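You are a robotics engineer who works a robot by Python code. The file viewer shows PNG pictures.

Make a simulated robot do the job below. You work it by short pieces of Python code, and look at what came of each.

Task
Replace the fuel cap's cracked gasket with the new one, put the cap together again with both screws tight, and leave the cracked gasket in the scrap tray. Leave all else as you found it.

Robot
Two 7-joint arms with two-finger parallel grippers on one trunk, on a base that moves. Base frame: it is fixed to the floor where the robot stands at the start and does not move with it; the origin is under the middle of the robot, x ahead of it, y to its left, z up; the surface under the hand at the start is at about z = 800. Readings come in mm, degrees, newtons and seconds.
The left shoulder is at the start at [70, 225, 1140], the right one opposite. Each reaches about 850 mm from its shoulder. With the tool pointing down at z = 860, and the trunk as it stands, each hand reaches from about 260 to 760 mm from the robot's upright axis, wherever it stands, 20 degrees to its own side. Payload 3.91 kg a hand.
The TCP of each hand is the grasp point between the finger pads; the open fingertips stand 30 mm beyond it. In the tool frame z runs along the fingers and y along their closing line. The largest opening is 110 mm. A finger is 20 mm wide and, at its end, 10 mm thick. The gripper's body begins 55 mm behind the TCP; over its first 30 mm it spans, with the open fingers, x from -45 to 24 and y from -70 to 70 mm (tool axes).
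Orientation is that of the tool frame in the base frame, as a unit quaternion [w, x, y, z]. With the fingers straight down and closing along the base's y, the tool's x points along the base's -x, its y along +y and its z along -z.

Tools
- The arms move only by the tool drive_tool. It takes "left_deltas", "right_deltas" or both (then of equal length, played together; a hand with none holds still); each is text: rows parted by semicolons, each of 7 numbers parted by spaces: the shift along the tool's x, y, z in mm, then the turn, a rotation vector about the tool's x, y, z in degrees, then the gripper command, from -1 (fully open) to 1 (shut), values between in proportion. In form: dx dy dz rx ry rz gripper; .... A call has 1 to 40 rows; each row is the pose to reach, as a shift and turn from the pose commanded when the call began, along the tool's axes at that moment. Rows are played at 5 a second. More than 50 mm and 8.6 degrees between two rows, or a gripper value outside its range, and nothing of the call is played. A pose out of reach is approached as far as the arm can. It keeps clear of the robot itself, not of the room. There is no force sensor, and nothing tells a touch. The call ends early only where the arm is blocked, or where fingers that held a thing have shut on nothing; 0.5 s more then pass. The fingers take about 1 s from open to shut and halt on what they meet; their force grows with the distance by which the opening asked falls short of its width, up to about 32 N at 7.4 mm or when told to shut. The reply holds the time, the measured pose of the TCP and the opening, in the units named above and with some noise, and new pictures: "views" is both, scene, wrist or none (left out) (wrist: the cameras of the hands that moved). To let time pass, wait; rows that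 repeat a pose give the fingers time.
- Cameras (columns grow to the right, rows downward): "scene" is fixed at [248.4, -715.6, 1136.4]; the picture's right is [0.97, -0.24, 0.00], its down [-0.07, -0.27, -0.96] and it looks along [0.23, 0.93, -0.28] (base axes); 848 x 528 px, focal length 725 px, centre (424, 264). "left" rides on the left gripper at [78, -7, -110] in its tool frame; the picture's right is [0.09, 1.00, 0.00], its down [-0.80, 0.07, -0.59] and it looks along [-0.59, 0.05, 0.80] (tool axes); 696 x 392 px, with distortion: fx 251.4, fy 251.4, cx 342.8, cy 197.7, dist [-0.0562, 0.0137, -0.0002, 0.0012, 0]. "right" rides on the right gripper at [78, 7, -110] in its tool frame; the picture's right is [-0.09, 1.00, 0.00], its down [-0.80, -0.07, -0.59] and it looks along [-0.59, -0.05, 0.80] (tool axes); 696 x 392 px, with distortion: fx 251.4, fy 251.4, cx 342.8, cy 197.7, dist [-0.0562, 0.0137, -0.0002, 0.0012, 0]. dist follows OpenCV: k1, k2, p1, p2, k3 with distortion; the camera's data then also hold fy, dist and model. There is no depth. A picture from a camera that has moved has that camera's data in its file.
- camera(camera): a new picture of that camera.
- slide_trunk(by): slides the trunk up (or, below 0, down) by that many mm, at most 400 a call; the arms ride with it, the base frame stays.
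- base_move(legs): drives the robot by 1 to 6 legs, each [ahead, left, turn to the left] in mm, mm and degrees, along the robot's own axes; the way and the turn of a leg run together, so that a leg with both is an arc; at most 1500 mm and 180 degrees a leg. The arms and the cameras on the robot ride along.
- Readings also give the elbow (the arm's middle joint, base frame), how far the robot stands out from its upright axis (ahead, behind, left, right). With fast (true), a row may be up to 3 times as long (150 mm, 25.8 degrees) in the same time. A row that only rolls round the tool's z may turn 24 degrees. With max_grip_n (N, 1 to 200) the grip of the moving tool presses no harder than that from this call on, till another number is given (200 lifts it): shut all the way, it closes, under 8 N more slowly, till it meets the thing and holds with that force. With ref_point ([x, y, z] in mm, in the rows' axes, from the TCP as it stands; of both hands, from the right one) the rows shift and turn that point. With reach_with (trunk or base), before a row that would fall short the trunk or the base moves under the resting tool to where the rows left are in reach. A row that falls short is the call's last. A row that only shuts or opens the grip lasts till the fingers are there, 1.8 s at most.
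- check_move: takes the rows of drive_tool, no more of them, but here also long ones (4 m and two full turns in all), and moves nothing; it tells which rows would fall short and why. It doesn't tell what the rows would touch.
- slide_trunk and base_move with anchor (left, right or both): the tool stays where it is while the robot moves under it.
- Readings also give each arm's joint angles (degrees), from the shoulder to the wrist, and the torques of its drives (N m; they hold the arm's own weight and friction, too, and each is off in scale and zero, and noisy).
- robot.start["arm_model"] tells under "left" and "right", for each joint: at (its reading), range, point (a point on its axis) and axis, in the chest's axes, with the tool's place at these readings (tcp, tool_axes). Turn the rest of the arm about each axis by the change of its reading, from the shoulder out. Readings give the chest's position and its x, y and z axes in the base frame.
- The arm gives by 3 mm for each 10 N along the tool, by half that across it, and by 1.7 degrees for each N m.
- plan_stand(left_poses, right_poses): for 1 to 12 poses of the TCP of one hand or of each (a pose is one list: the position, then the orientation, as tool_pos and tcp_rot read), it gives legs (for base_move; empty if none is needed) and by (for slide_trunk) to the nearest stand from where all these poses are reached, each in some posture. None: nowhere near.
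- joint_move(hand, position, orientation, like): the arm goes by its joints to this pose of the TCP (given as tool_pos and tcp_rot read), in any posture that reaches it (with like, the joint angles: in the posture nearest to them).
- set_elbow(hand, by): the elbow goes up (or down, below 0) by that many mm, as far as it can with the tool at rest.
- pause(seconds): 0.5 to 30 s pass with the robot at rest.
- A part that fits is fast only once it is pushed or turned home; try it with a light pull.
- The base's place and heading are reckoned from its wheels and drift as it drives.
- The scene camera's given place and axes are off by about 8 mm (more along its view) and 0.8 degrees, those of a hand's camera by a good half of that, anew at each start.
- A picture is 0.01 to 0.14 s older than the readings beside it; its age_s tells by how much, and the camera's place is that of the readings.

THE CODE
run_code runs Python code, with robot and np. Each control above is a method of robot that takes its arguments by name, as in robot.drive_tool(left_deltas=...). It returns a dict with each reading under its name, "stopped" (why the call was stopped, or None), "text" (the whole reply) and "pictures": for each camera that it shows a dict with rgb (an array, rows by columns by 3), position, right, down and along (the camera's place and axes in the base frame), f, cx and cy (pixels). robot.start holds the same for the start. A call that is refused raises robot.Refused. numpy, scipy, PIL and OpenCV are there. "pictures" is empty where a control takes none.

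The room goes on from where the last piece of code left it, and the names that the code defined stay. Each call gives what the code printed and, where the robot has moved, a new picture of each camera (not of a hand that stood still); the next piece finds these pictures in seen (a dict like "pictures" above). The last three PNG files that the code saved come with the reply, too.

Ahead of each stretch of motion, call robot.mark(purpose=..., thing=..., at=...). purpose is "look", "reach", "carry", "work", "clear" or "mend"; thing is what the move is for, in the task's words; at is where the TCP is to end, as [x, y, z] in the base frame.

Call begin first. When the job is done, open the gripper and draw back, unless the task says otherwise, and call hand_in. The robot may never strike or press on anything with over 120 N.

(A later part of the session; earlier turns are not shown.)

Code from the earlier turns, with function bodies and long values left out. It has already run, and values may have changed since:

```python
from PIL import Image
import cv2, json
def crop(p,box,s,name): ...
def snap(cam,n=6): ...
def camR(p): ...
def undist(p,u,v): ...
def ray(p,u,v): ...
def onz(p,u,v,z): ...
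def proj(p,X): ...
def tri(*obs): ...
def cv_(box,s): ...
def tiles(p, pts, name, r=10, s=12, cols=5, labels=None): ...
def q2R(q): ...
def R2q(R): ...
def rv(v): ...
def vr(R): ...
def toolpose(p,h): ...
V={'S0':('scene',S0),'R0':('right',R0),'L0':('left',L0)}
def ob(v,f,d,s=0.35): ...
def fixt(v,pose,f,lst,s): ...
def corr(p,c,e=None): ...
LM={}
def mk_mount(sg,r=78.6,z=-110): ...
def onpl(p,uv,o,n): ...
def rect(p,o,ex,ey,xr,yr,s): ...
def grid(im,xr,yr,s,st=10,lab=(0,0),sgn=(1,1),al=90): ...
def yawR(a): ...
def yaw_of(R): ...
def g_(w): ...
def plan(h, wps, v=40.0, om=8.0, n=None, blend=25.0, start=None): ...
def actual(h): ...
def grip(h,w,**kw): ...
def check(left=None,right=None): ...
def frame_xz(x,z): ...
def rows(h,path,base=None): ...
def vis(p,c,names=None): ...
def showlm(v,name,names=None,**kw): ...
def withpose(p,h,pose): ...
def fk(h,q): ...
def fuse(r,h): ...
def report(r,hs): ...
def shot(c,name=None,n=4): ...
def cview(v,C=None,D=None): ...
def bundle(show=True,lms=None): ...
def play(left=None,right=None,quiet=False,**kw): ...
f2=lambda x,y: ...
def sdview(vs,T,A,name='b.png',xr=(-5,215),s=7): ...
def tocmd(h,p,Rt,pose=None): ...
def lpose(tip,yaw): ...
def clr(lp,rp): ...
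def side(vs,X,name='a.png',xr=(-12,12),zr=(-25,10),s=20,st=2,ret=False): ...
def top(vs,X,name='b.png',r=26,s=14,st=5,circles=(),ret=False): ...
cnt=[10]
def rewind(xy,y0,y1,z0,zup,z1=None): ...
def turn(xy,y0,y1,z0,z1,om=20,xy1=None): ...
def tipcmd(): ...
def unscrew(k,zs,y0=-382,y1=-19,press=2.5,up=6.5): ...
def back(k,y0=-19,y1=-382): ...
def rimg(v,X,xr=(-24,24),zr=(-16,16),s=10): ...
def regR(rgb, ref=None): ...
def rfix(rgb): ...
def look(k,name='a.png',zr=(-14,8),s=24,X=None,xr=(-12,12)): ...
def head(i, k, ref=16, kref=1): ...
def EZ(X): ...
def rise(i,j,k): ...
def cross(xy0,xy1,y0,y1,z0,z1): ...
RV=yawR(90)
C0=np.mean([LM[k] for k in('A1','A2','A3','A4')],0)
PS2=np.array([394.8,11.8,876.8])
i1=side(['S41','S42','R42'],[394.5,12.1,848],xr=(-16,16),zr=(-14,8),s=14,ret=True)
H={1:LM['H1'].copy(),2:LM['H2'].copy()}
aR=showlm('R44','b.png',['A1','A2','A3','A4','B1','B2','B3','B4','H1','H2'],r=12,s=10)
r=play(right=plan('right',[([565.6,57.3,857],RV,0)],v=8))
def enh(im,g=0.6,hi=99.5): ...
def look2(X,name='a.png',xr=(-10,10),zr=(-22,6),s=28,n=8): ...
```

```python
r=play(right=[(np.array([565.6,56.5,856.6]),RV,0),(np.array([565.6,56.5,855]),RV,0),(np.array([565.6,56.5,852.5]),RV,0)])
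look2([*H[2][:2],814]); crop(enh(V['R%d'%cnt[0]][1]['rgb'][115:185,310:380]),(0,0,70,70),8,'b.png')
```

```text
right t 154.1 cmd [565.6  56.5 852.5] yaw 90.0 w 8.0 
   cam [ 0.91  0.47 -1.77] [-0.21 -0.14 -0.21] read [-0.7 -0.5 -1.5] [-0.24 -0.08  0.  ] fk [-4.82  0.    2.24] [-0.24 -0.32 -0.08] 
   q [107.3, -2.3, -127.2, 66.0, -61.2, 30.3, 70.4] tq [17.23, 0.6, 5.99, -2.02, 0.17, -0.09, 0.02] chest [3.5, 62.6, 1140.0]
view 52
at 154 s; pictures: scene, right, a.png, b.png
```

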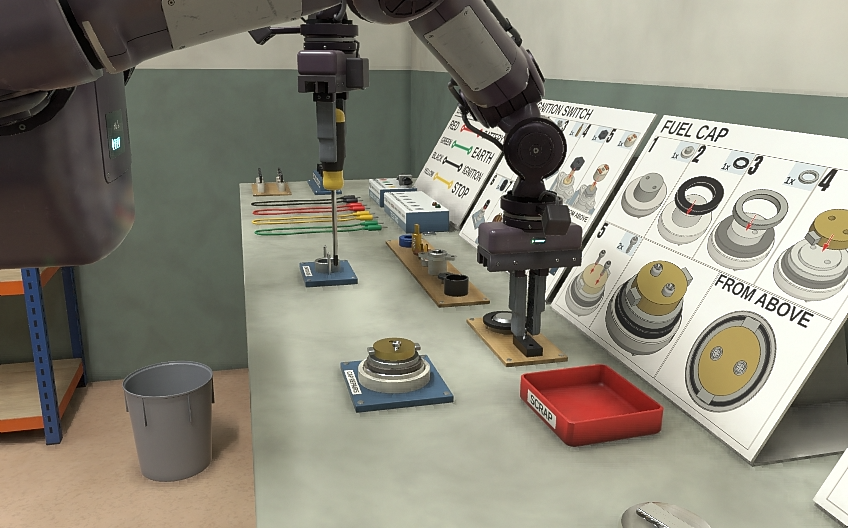

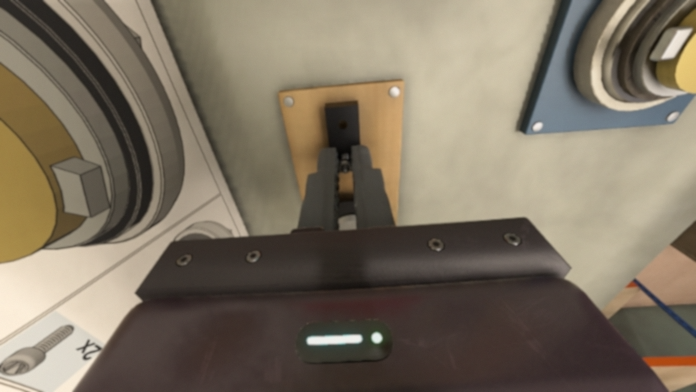

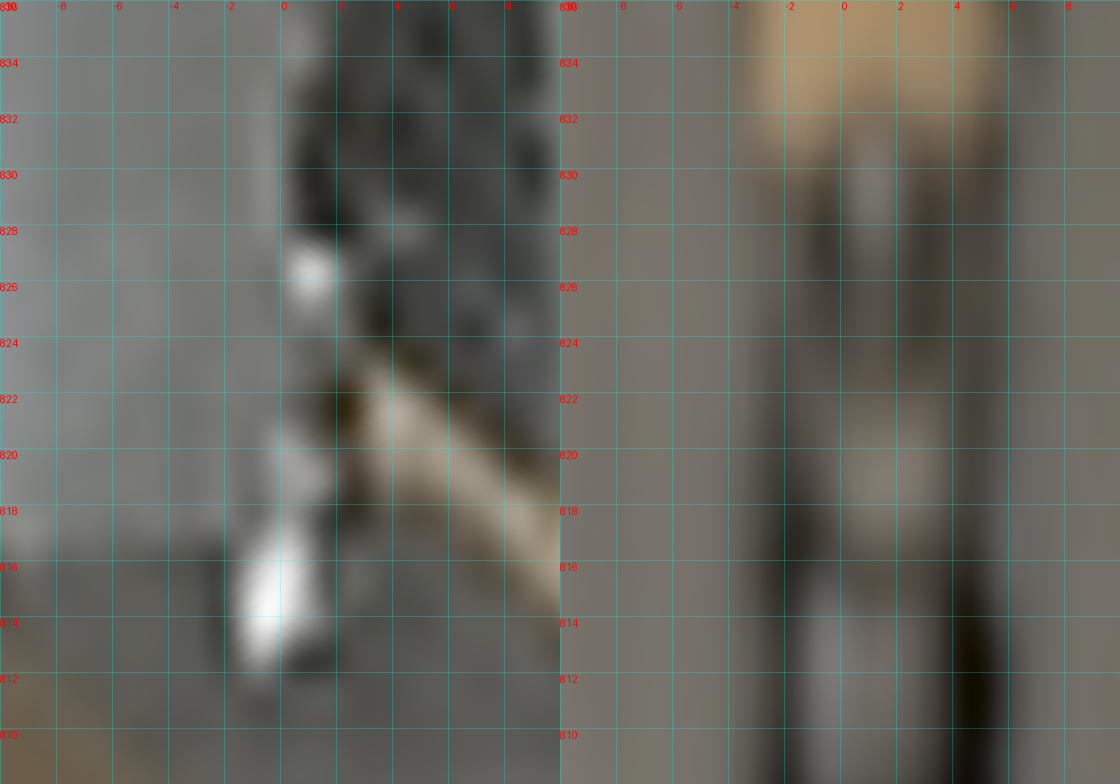

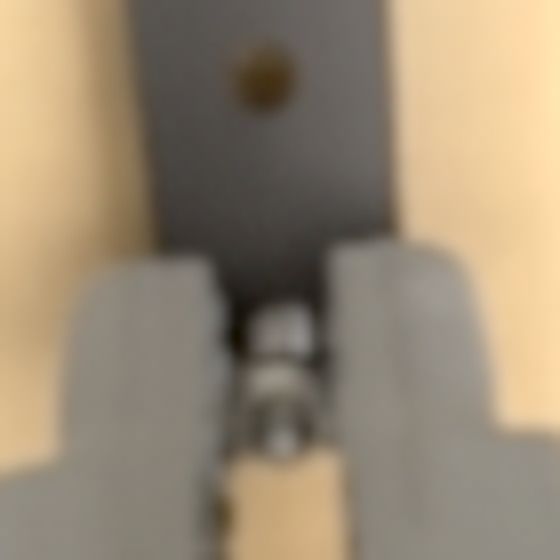

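```python
PH2=np.array([565.5,56.7,847.0])
r=play(right=[(PH2+[0,0,d],RV,0) for d in (3.8,1.5,0)])
look2([*H[2][:2],814]); crop(enh(V['R%d'%cnt[0]][1]['rgb'][115:185,310:380]),(0,0,70,70),8,'b.png')
```

```text
right t 155.0 cmd [565.5  56.7 847. ] yaw 90.0 w 8.0 
   cam [-0.17 -1.17 -1.21] [-0.24 -0.12 -0.11] read [-0.6 -0.6  0.3] [-0.24 -0.08  0.  ] fk [-5.38 -0.69  1.58] [-0.19 -0.31 -0.  ] 
   q [106.6, -2.2, -127.3, 66.0, -60.8, 29.7, 70.4] tq [16.66, 1.17, 5.69, -2.04, 0.17, -0.08, -0.04] chest [3.4, 62.6, 1140.0]
view 53
at 155 s; pictures: scene, right, a.png, b.png
```

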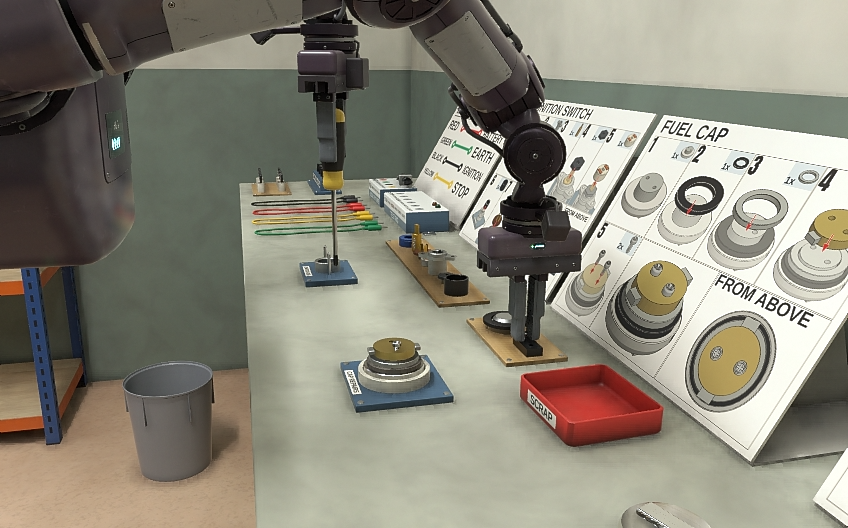

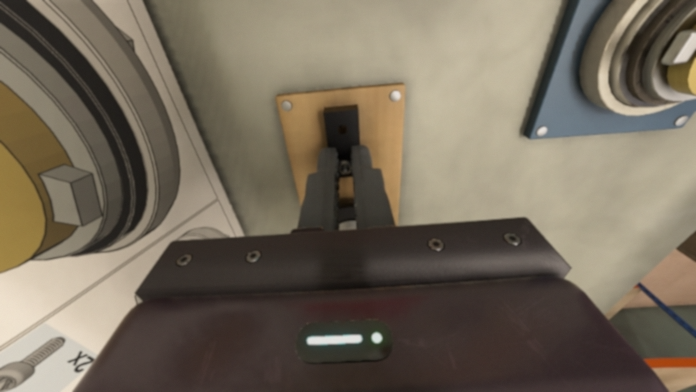

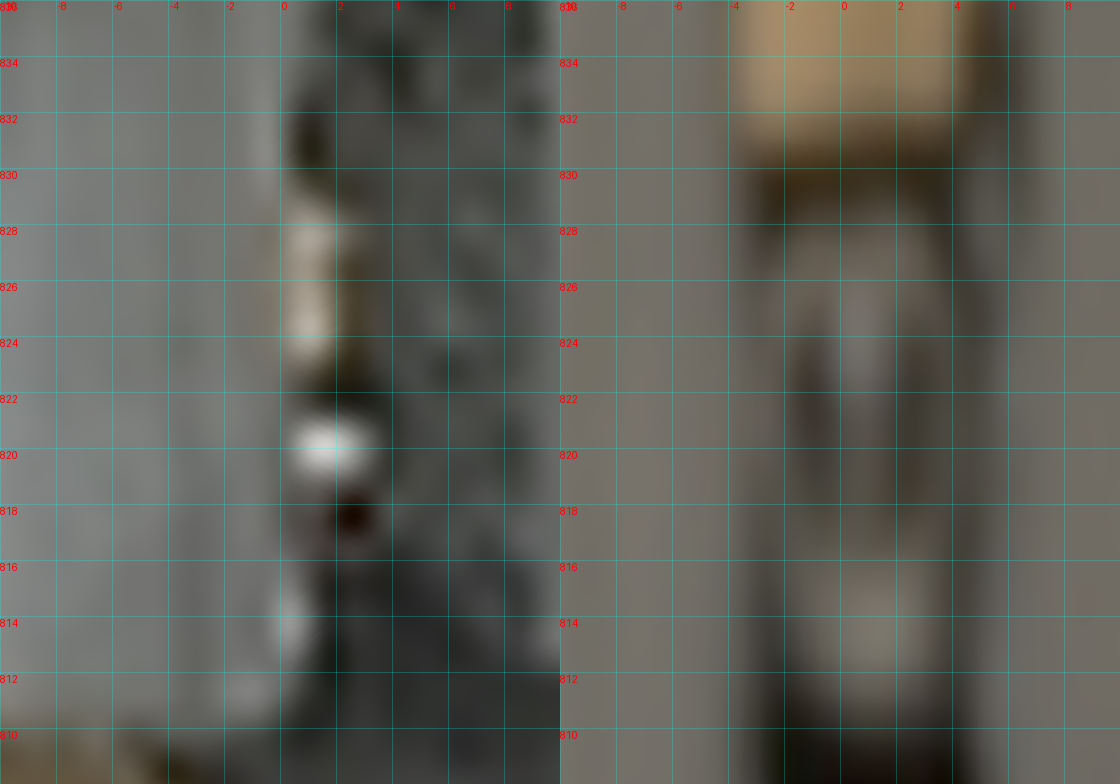

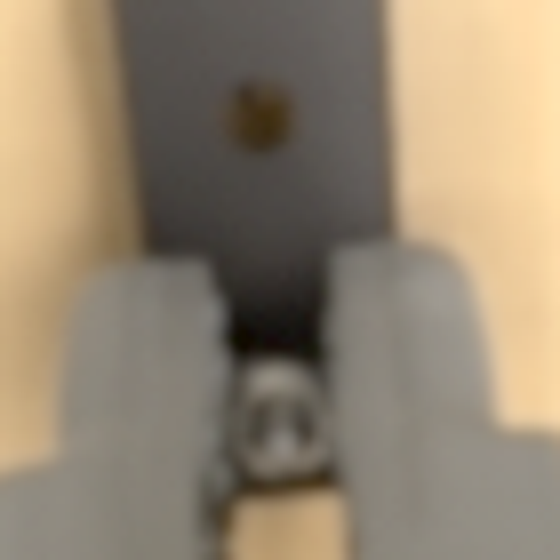

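```python
robot.mark(purpose='clear',thing='second screw',at=(PH2+[0,0,45]).tolist())
r=grip('right',19,quiet=True)
PS1=np.array([395.5,-9.6,876.8])
robot.mark(purpose='reach',thing='first screw',at=PS1.tolist())
r=play(right=plan('right',[(PH2+[0,0,50],RV,19),(PS1+[8,2,26],RV,19),(PS1+[0,0,10],RV,19)],v=30,blend=12)+[(PS1+[0,0,d],RV,19) for d in (5,1.5,0)])
look2([395.1,-9.9,844],xr=(-14,14),zr=(-18,6),s=20); crop(V['S%d'%cnt[0]][1],(490,315,570,375),10,'b.png')
```

```text
right t 158.8 cmd [395.5  -9.6 876.8] yaw 90.0 w 19.2 
   cam [-2.69  0.07 -0.66] [-0.11  0.03 -0.16] read [-1.   0.7 -1. ] [-0.16  0.    0.  ] fk [-4.76  1.26  1.26] [-0.16 -0.28 -0.1 ] 
   q [116.9, 23.0, -118.7, 117.1, -63.6, 14.0, 91.1] tq [11.96, -1.04, 6.97, -0.4, 0.16, -0.04, 0.01] chest [3.9, 63.1, 1139.4]
view 54
at 159 s; pictures: scene, right, a.png, b.png
```

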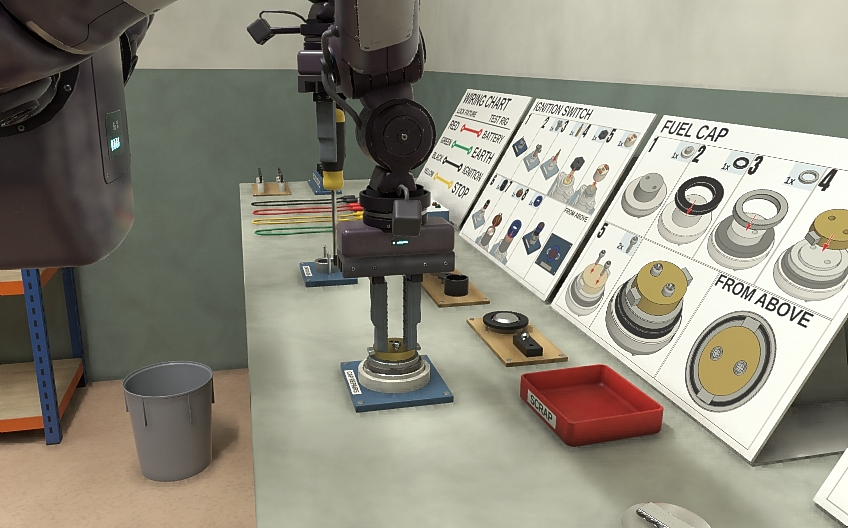

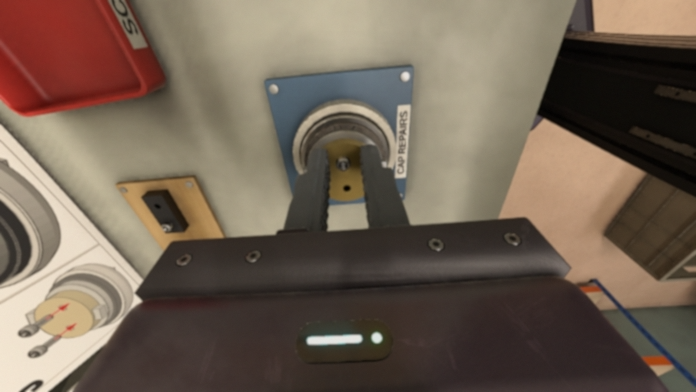

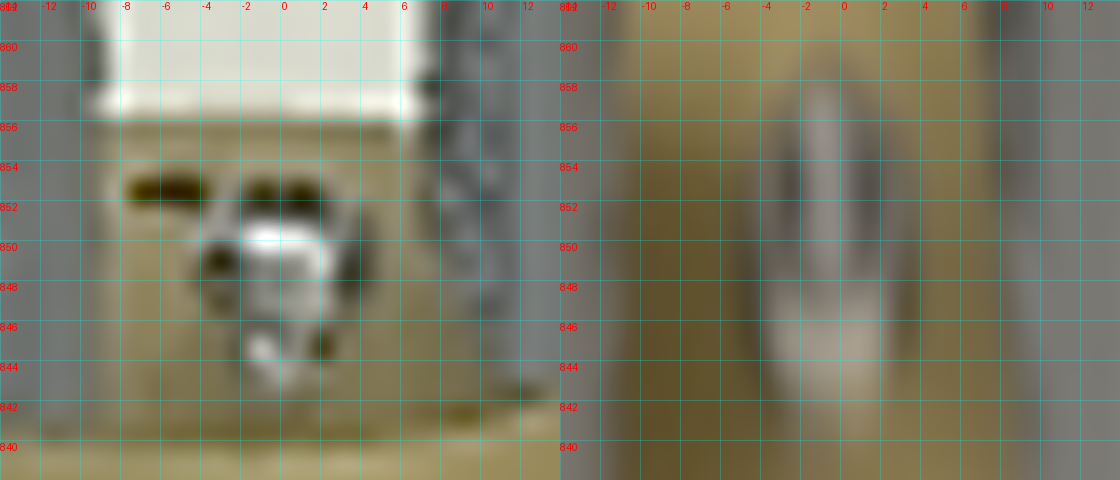

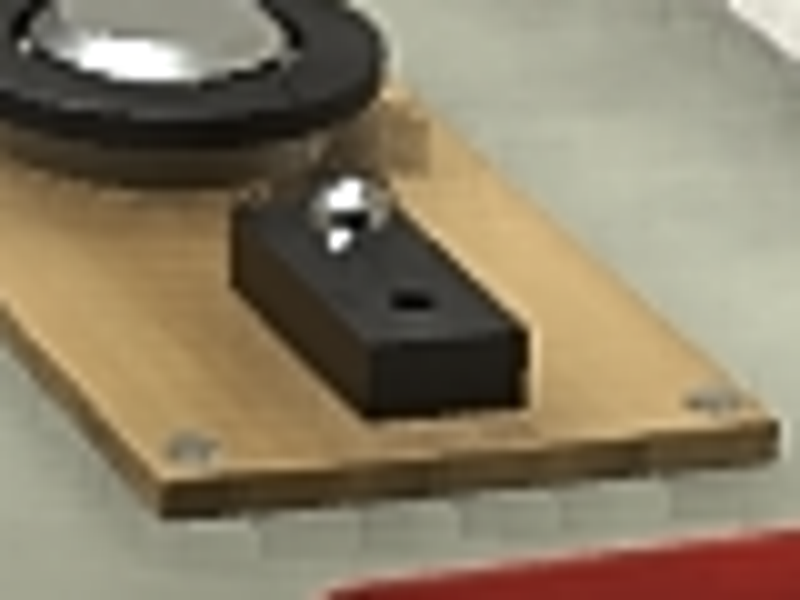

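```python
PS1=PS1+[0.8,-0.4,0]
r=play(right=[(PS1,RV,15),(PS1,RV,0)],max_grip_n=15)
shot('right','R45')
if 6<r['right_width']<10:
    robot.mark(purpose='carry',thing='first screw',at=[565,35,847])
    r=play(right=plan('right',[(PS1+[0,0,6],RV,0)],v=3))
    look2([395.1,-9.9,844],xr=(-14,14),zr=(-18,6),s=20); crop(V['S%d'%cnt[0]][1],(345,320,445,400),9,'c.png')
```

```text
right t 159.9 cmd [396.3 -10.  876.8] yaw 90.0 w 7.9 
   cam [-0.03 -0.28 -1.86] [-0.03  0.16 -0.17] read [ 0.5  0.6 -1.2] [0.   0.16 0.  ] fk [-4.44  0.6   1.52] [ 0.07 -0.08 -0.23] 
   q [116.8, 23.4, -118.7, 116.9, -63.6, 14.2, 90.7] tq [12.87, -0.22, 7.46, -0.23, 0.21, -0.01, -0.04] chest [3.8, 63.1, 1139.4]
right t 160.8 cmd [396.3 -10.  882.8] yaw 90.0 w 7.9 
   cam [-1.63 -1.21 -0.84] [ 0.06  0.15 -0.16] read [-1.9 -0.1 -0.5] [0.08 0.08 0.  ] fk [-5.24  0.59  1.42] [ 0.12 -0.11 -0.04] 
   q [117.5, 23.7, -118.2, 117.3, -64.0, 14.9, 90.7] tq [12.28, -0.32, 7.37, -0.3, 0.1, 0.01, -0.04] chest [3.8, 63.0, 1139.4]
view 55
at 161 s; pictures: scene, right, a.png, c.png
```

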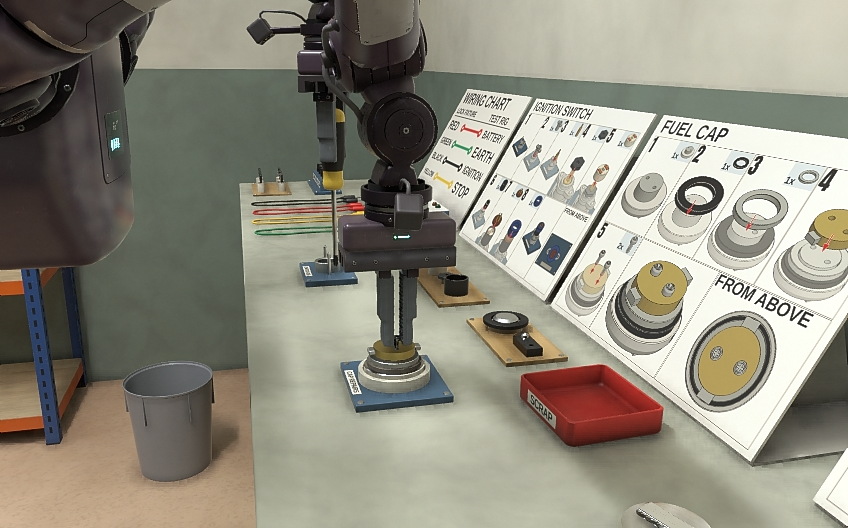

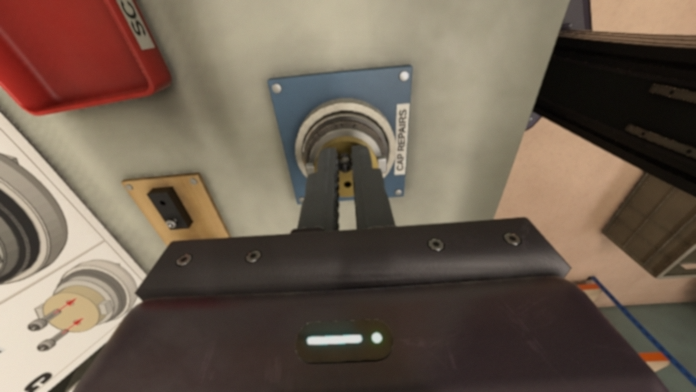

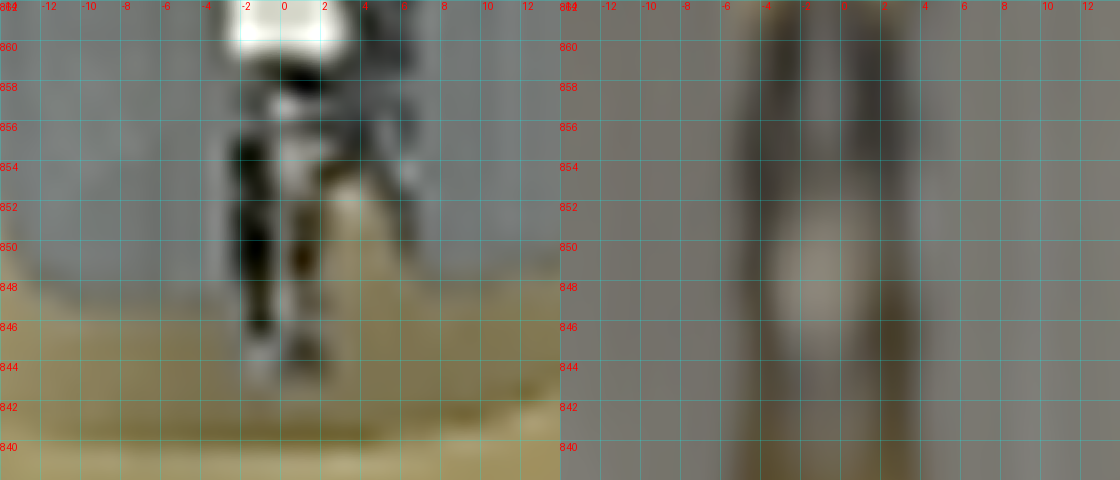

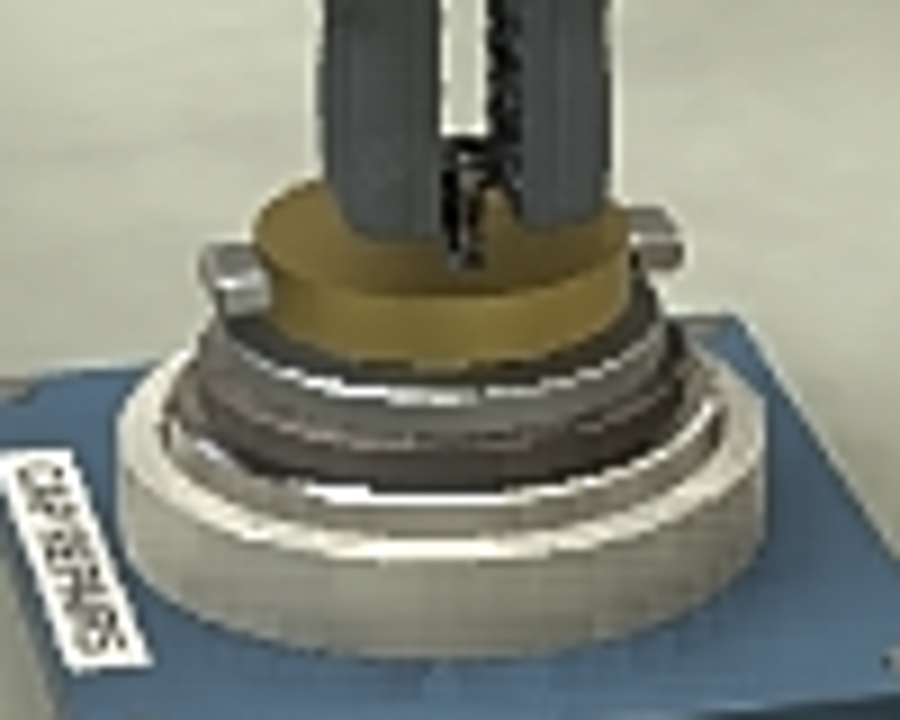

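```python
PH1=np.array([565.3,35.3,847.0])
r=play(right=plan('right',[(PS1+[0,0,24],RV,0),([562,35,885],RV,0),(PH1+[0,0,16],RV,0)],v=30,blend=10)+[(PH1+[0,0,d],RV,0) for d in (12,10)])
look2([*H[1][:2],814])
def rz(*ids,name='b.png',box=(310,115,380,185),s=9):
    Image.fromarray(np.hstack([cv2.resize(enh(V['R%d'%i][1]['rgb'][box[1]:box[3],box[0]:box[2]]),None,fx=s,fy=s,interpolation=cv2.INTER_CUBIC) for i in ids])).save(name)
rz(51,cnt[0])
```

```text
right t 163.4 cmd [565.3  35.3 857. ] yaw 90.0 w 7.9 
   cam [-0.4   0.32 -0.79] [-0.09 -0.22 -0.09] read [0.  0.5 0.5] [-0.08 -0.24  0.  ] fk [-3.39  0.41  3.24] [-0.13 -0.4   0.03] 
   q [108.0, 1.7, -126.2, 69.5, -61.9, 28.5, 69.1] tq [16.62, 1.05, 6.35, -1.92, 0.22, -0.06, -0.02] chest [6.0, 62.0, 1141.8]
view 56
at 163 s; pictures: scene, right, a.png, b.png
```

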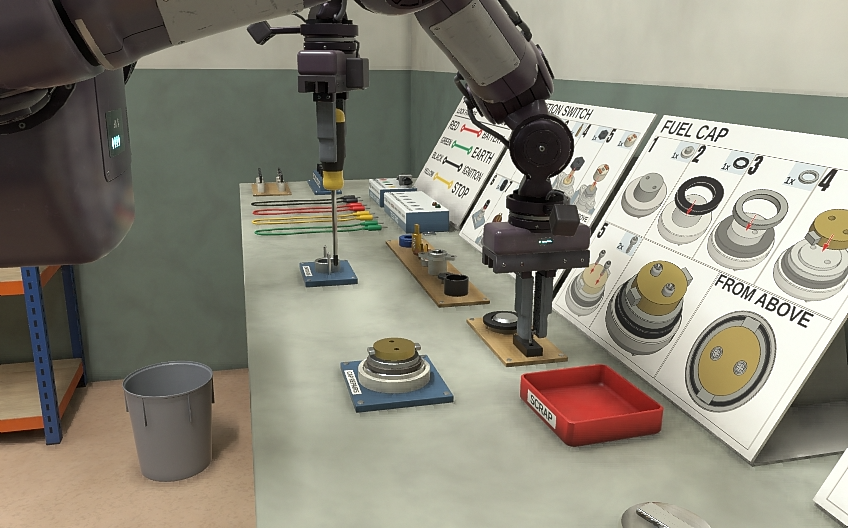

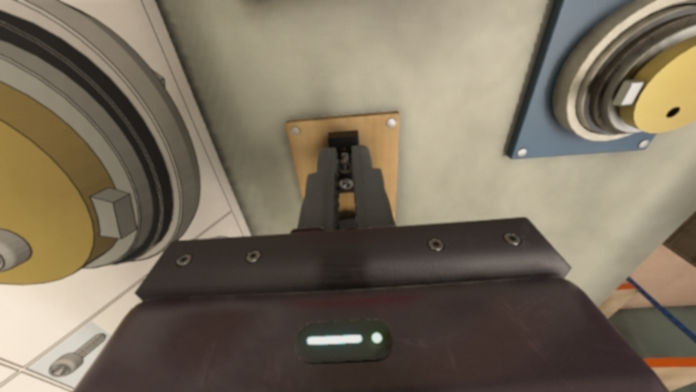

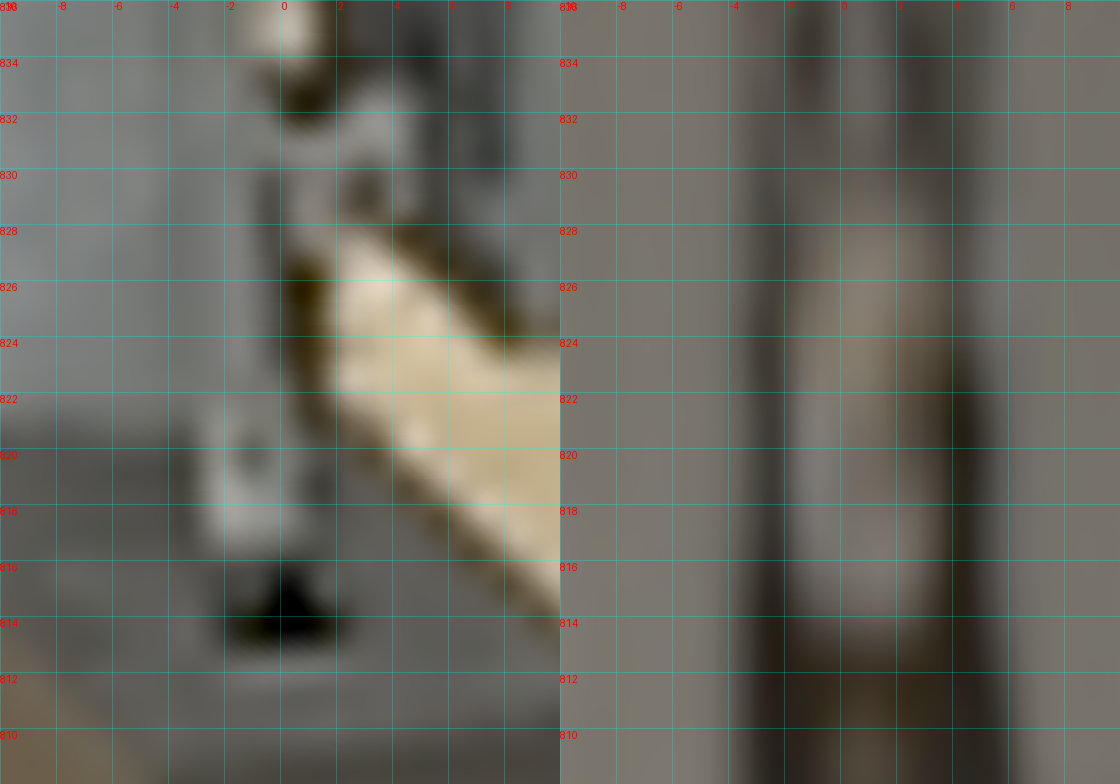

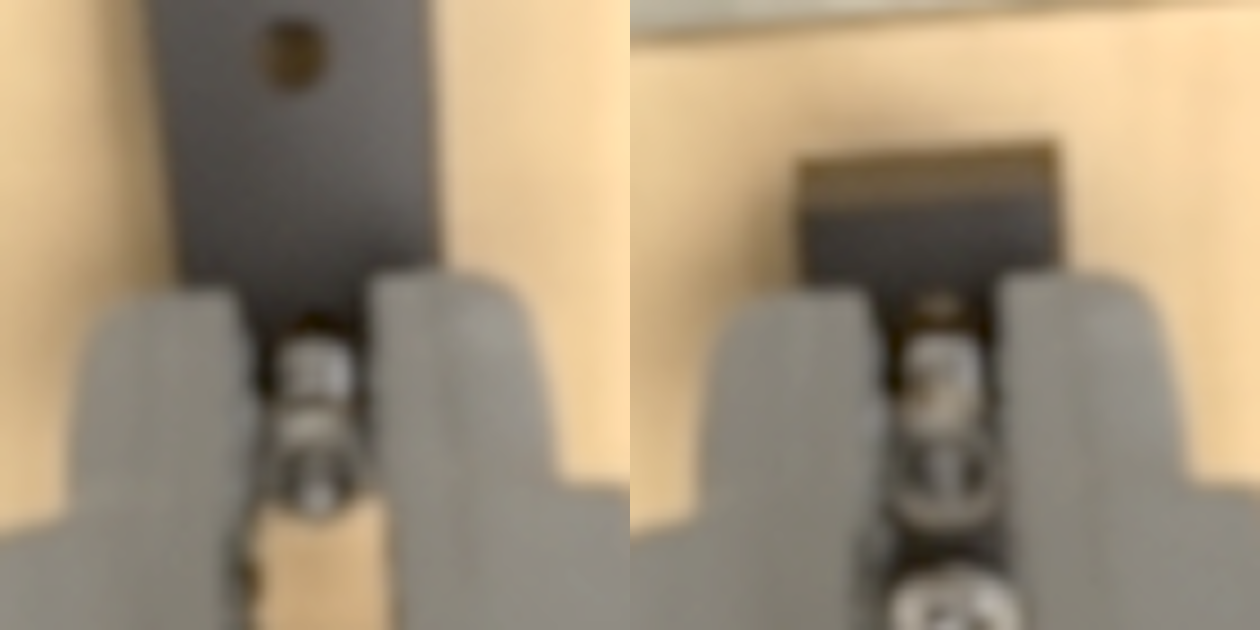

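```python
PH1=np.array([565.4,33.9,847.0])
r=play(right=[(PH1+[0,0,d],RV,0) for d in (9.6,8,5.5)])
look2([*H[1][:2],814]); rz(cnt[0]-1,cnt[0])
```

```text
right t 164.2 cmd [565.4  33.9 852.5] yaw 90.0 w 7.9 
   cam [ 0.24 -0.09  1.37] [-0.25 -0.09 -0.16] read [0.2 0.4 0.9] [-0.08 -0.08  0.  ] fk [-1.72 -1.03  4.03] [-0.15 -0.35 -0.14] 
   q [107.5, 1.8, -126.5, 69.0, -61.7, 28.4, 68.8] tq [16.37, 1.29, 5.97, -2.16, 0.2, -0.21, 0.03] chest [5.8, 62.0, 1141.8]
view 57
at 164 s; pictures: scene, right, a.png, b.png
```

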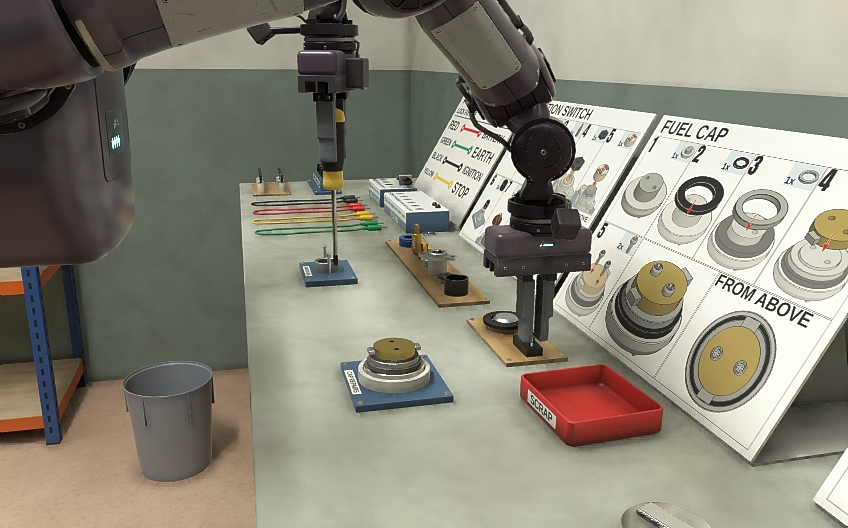

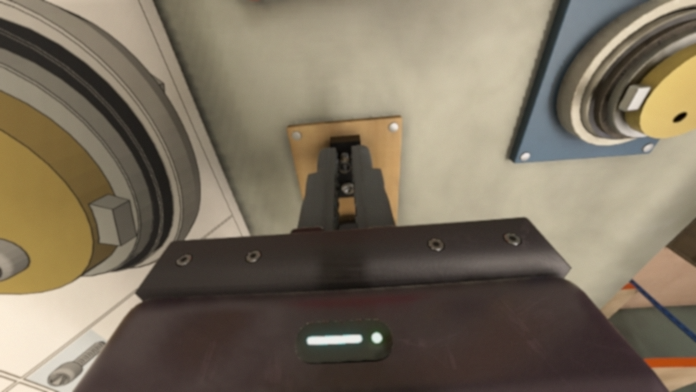

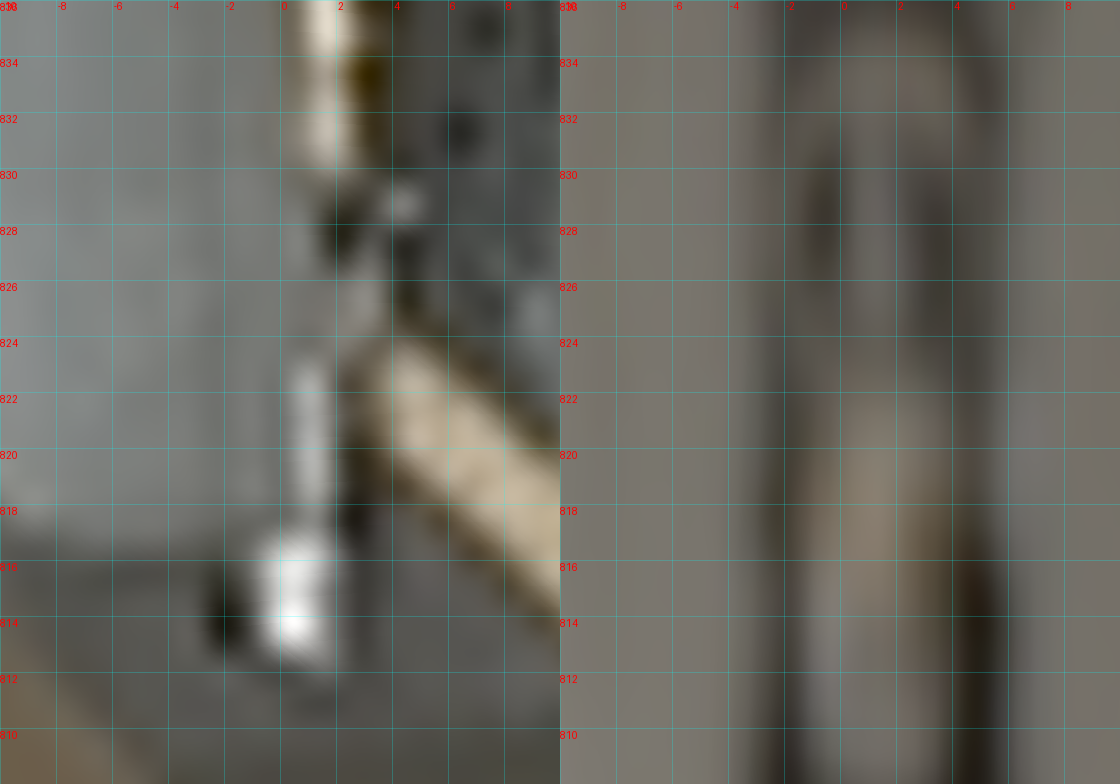

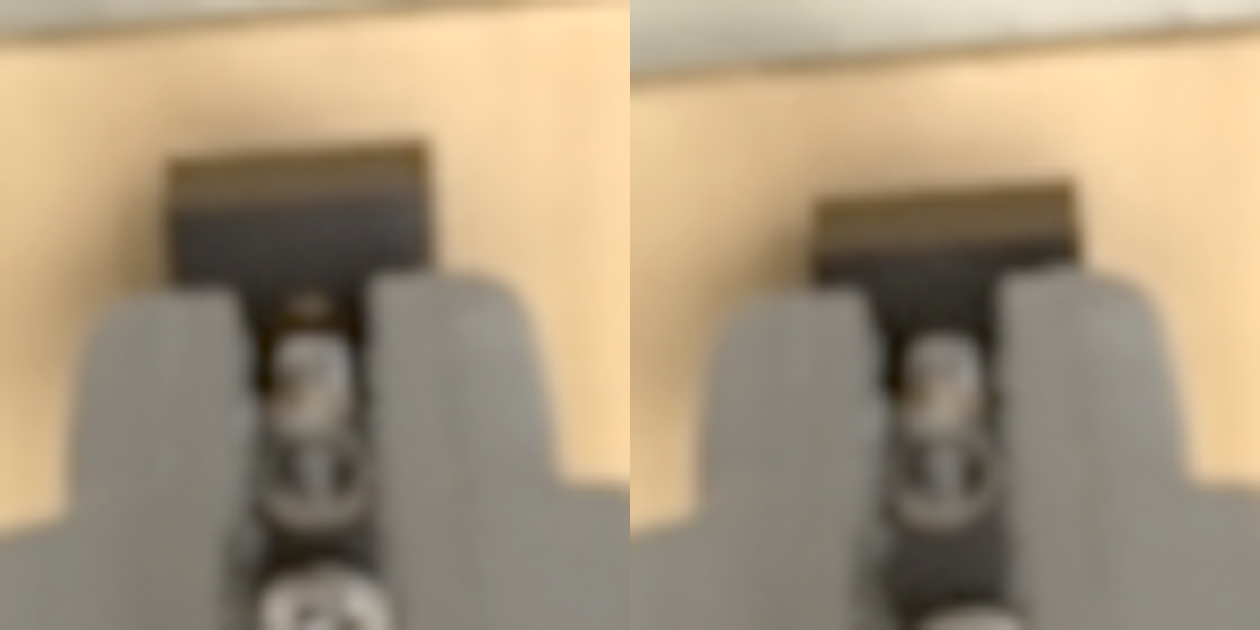

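```python
PH1=np.array([564.3,34.3,846.5])
r=play(right=[(PH1+[0,0,d],RV,0) for d in (6.2,5.5,4)])
look2([*H[1][:2],814]); rz(cnt[0]-1,cnt[0])
```

```text
right t 165.1 cmd [564.3  34.3 850.5] yaw 90.0 w 7.9 
   cam [-0.78  1.25 -1.6 ] [-0.02 -0.21 -0.12] read [ 1.  -1.   0.1] [-0.   -0.16  0.  ] fk [-2.88 -0.38  3.33] [-0.   -0.39  0.02] 
   q [107.3, 2.1, -126.3, 69.7, -61.4, 27.8, 69.1] tq [16.36, 1.59, 5.48, -2.22, -0.15, -0.22, -0.02] chest [5.9, 62.2, 1141.8]
view 58
at 165 s; pictures: scene, right, a.png, b.png
```

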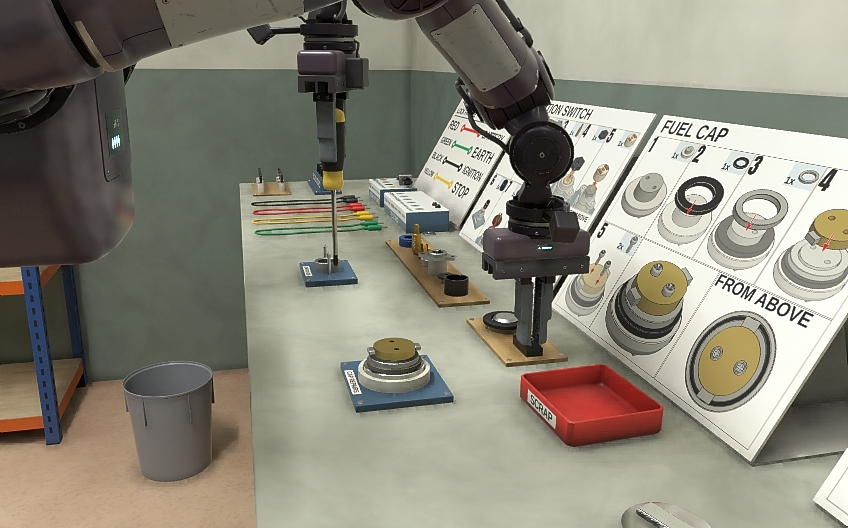

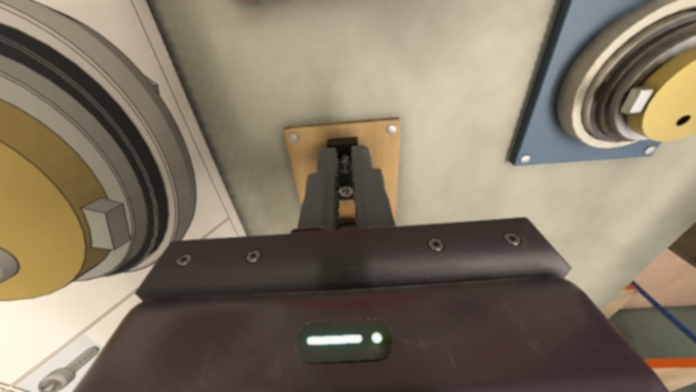

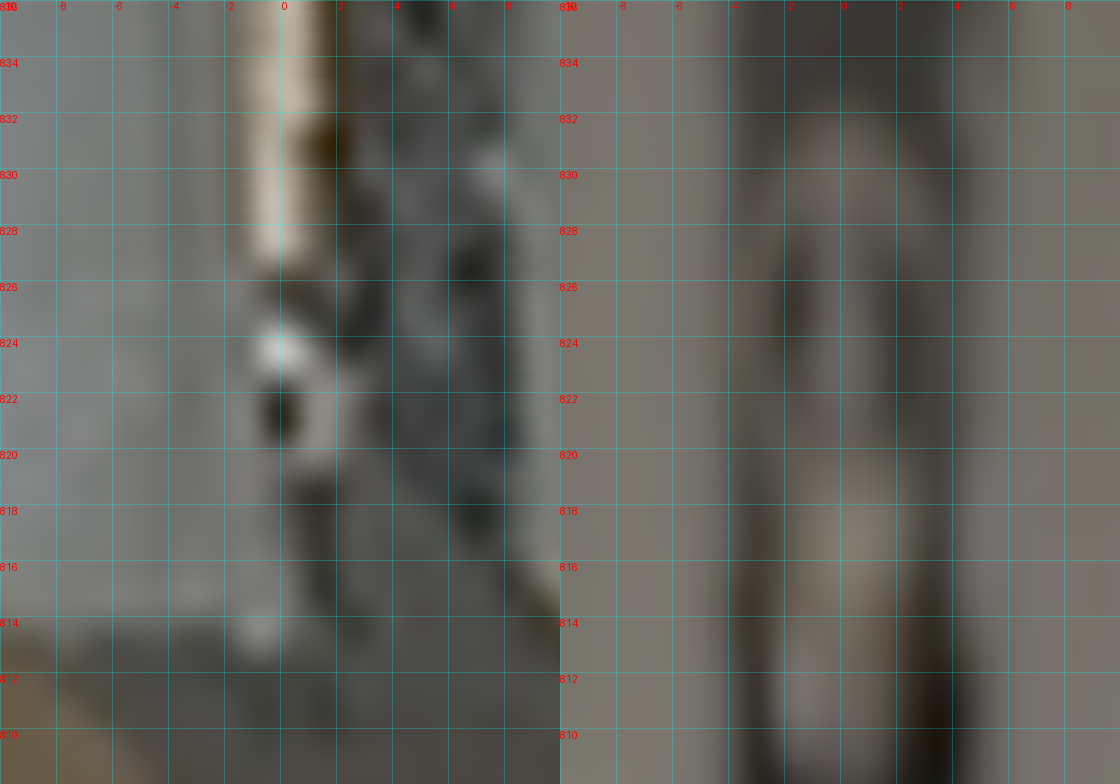

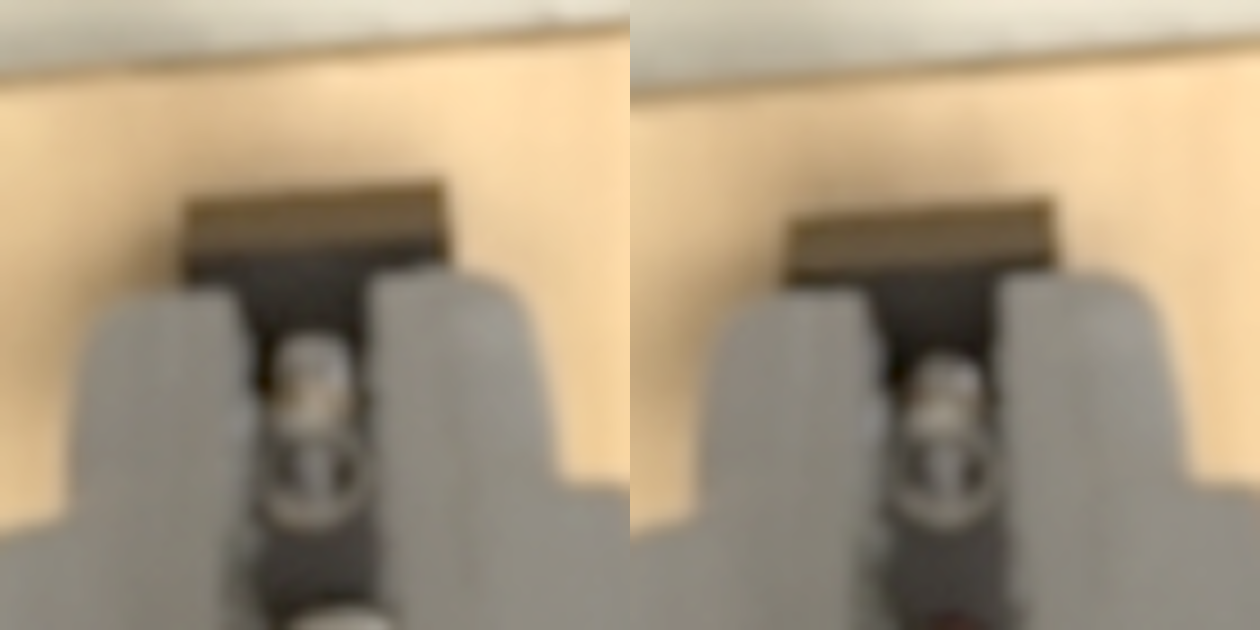

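```python
PH1=np.array([564.8,34.4,846.8])
r=play(right=[(PH1+[0,0,d],RV,0) for d in (1.8,0)])
shot('right','R46')
robot.mark(purpose='clear',thing='first screw',at=(PH1+[0,0,45]).tolist())
r=grip('right',19)
shot('scene','S47',8); shot('right','R47')
side(['S47'],[394.5,1,820],xr=(-42,42),zr=(-36,24),s=17,st=2)
side(['R9'],[394.5,1,820],xr=(-42,42),zr=(-42,24),s=15,st=2,name='b.png')
side(['S0'],[564.5,120.5,812],xr=(-36,36),zr=(-20,20),s=17,st=2,name='c.png')
```

```text
right t 166.0 cmd [564.8  34.4 846.8] yaw 90.0 w 7.9 
   cam [ 1.14  1.38 -1.8 ] [-0.16 -0.17 -0.11] read [0.7 2.1 0.5] [-0.08 -0.24  0.  ] fk [-2.91 -0.21  2.39] [-0.16 -0.36 -0.09] 
   q [106.7, 1.7, -126.5, 69.1, -61.3, 27.6, 69.1] tq [17.11, -0.2, 5.96, -2.18, 0.09, 0.08, -0.05] chest [6.0, 62.0, 1141.8]
right t 166.7 cmd [564.8  34.4 846.8] yaw 90.0 w 19.5 
   cam [ 1.19  1.77 -1.49] [-0.22 -0.12 -0.08] read [0.8 2.4 0.8] [-0.24 -0.08  0.  ] fk [-2.28  0.05  3.75] [-0.15 -0.36 -0.09] 
   q [106.8, 1.6, -126.5, 68.9, -61.4, 27.8, 69.0] tq [16.88, 0.27, 6.34, -2.1, 0.11, 0.0, -0.04] chest [5.9, 61.9, 1141.8]
S47 [ 0.98 -0.2   0.  ]
R9 [ 0.85  0.53 -0.  ]
S0 [ 0.93 -0.36  0.  ]
at 167 s; pictures: scene, right, a.png, b.png, c.png
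```

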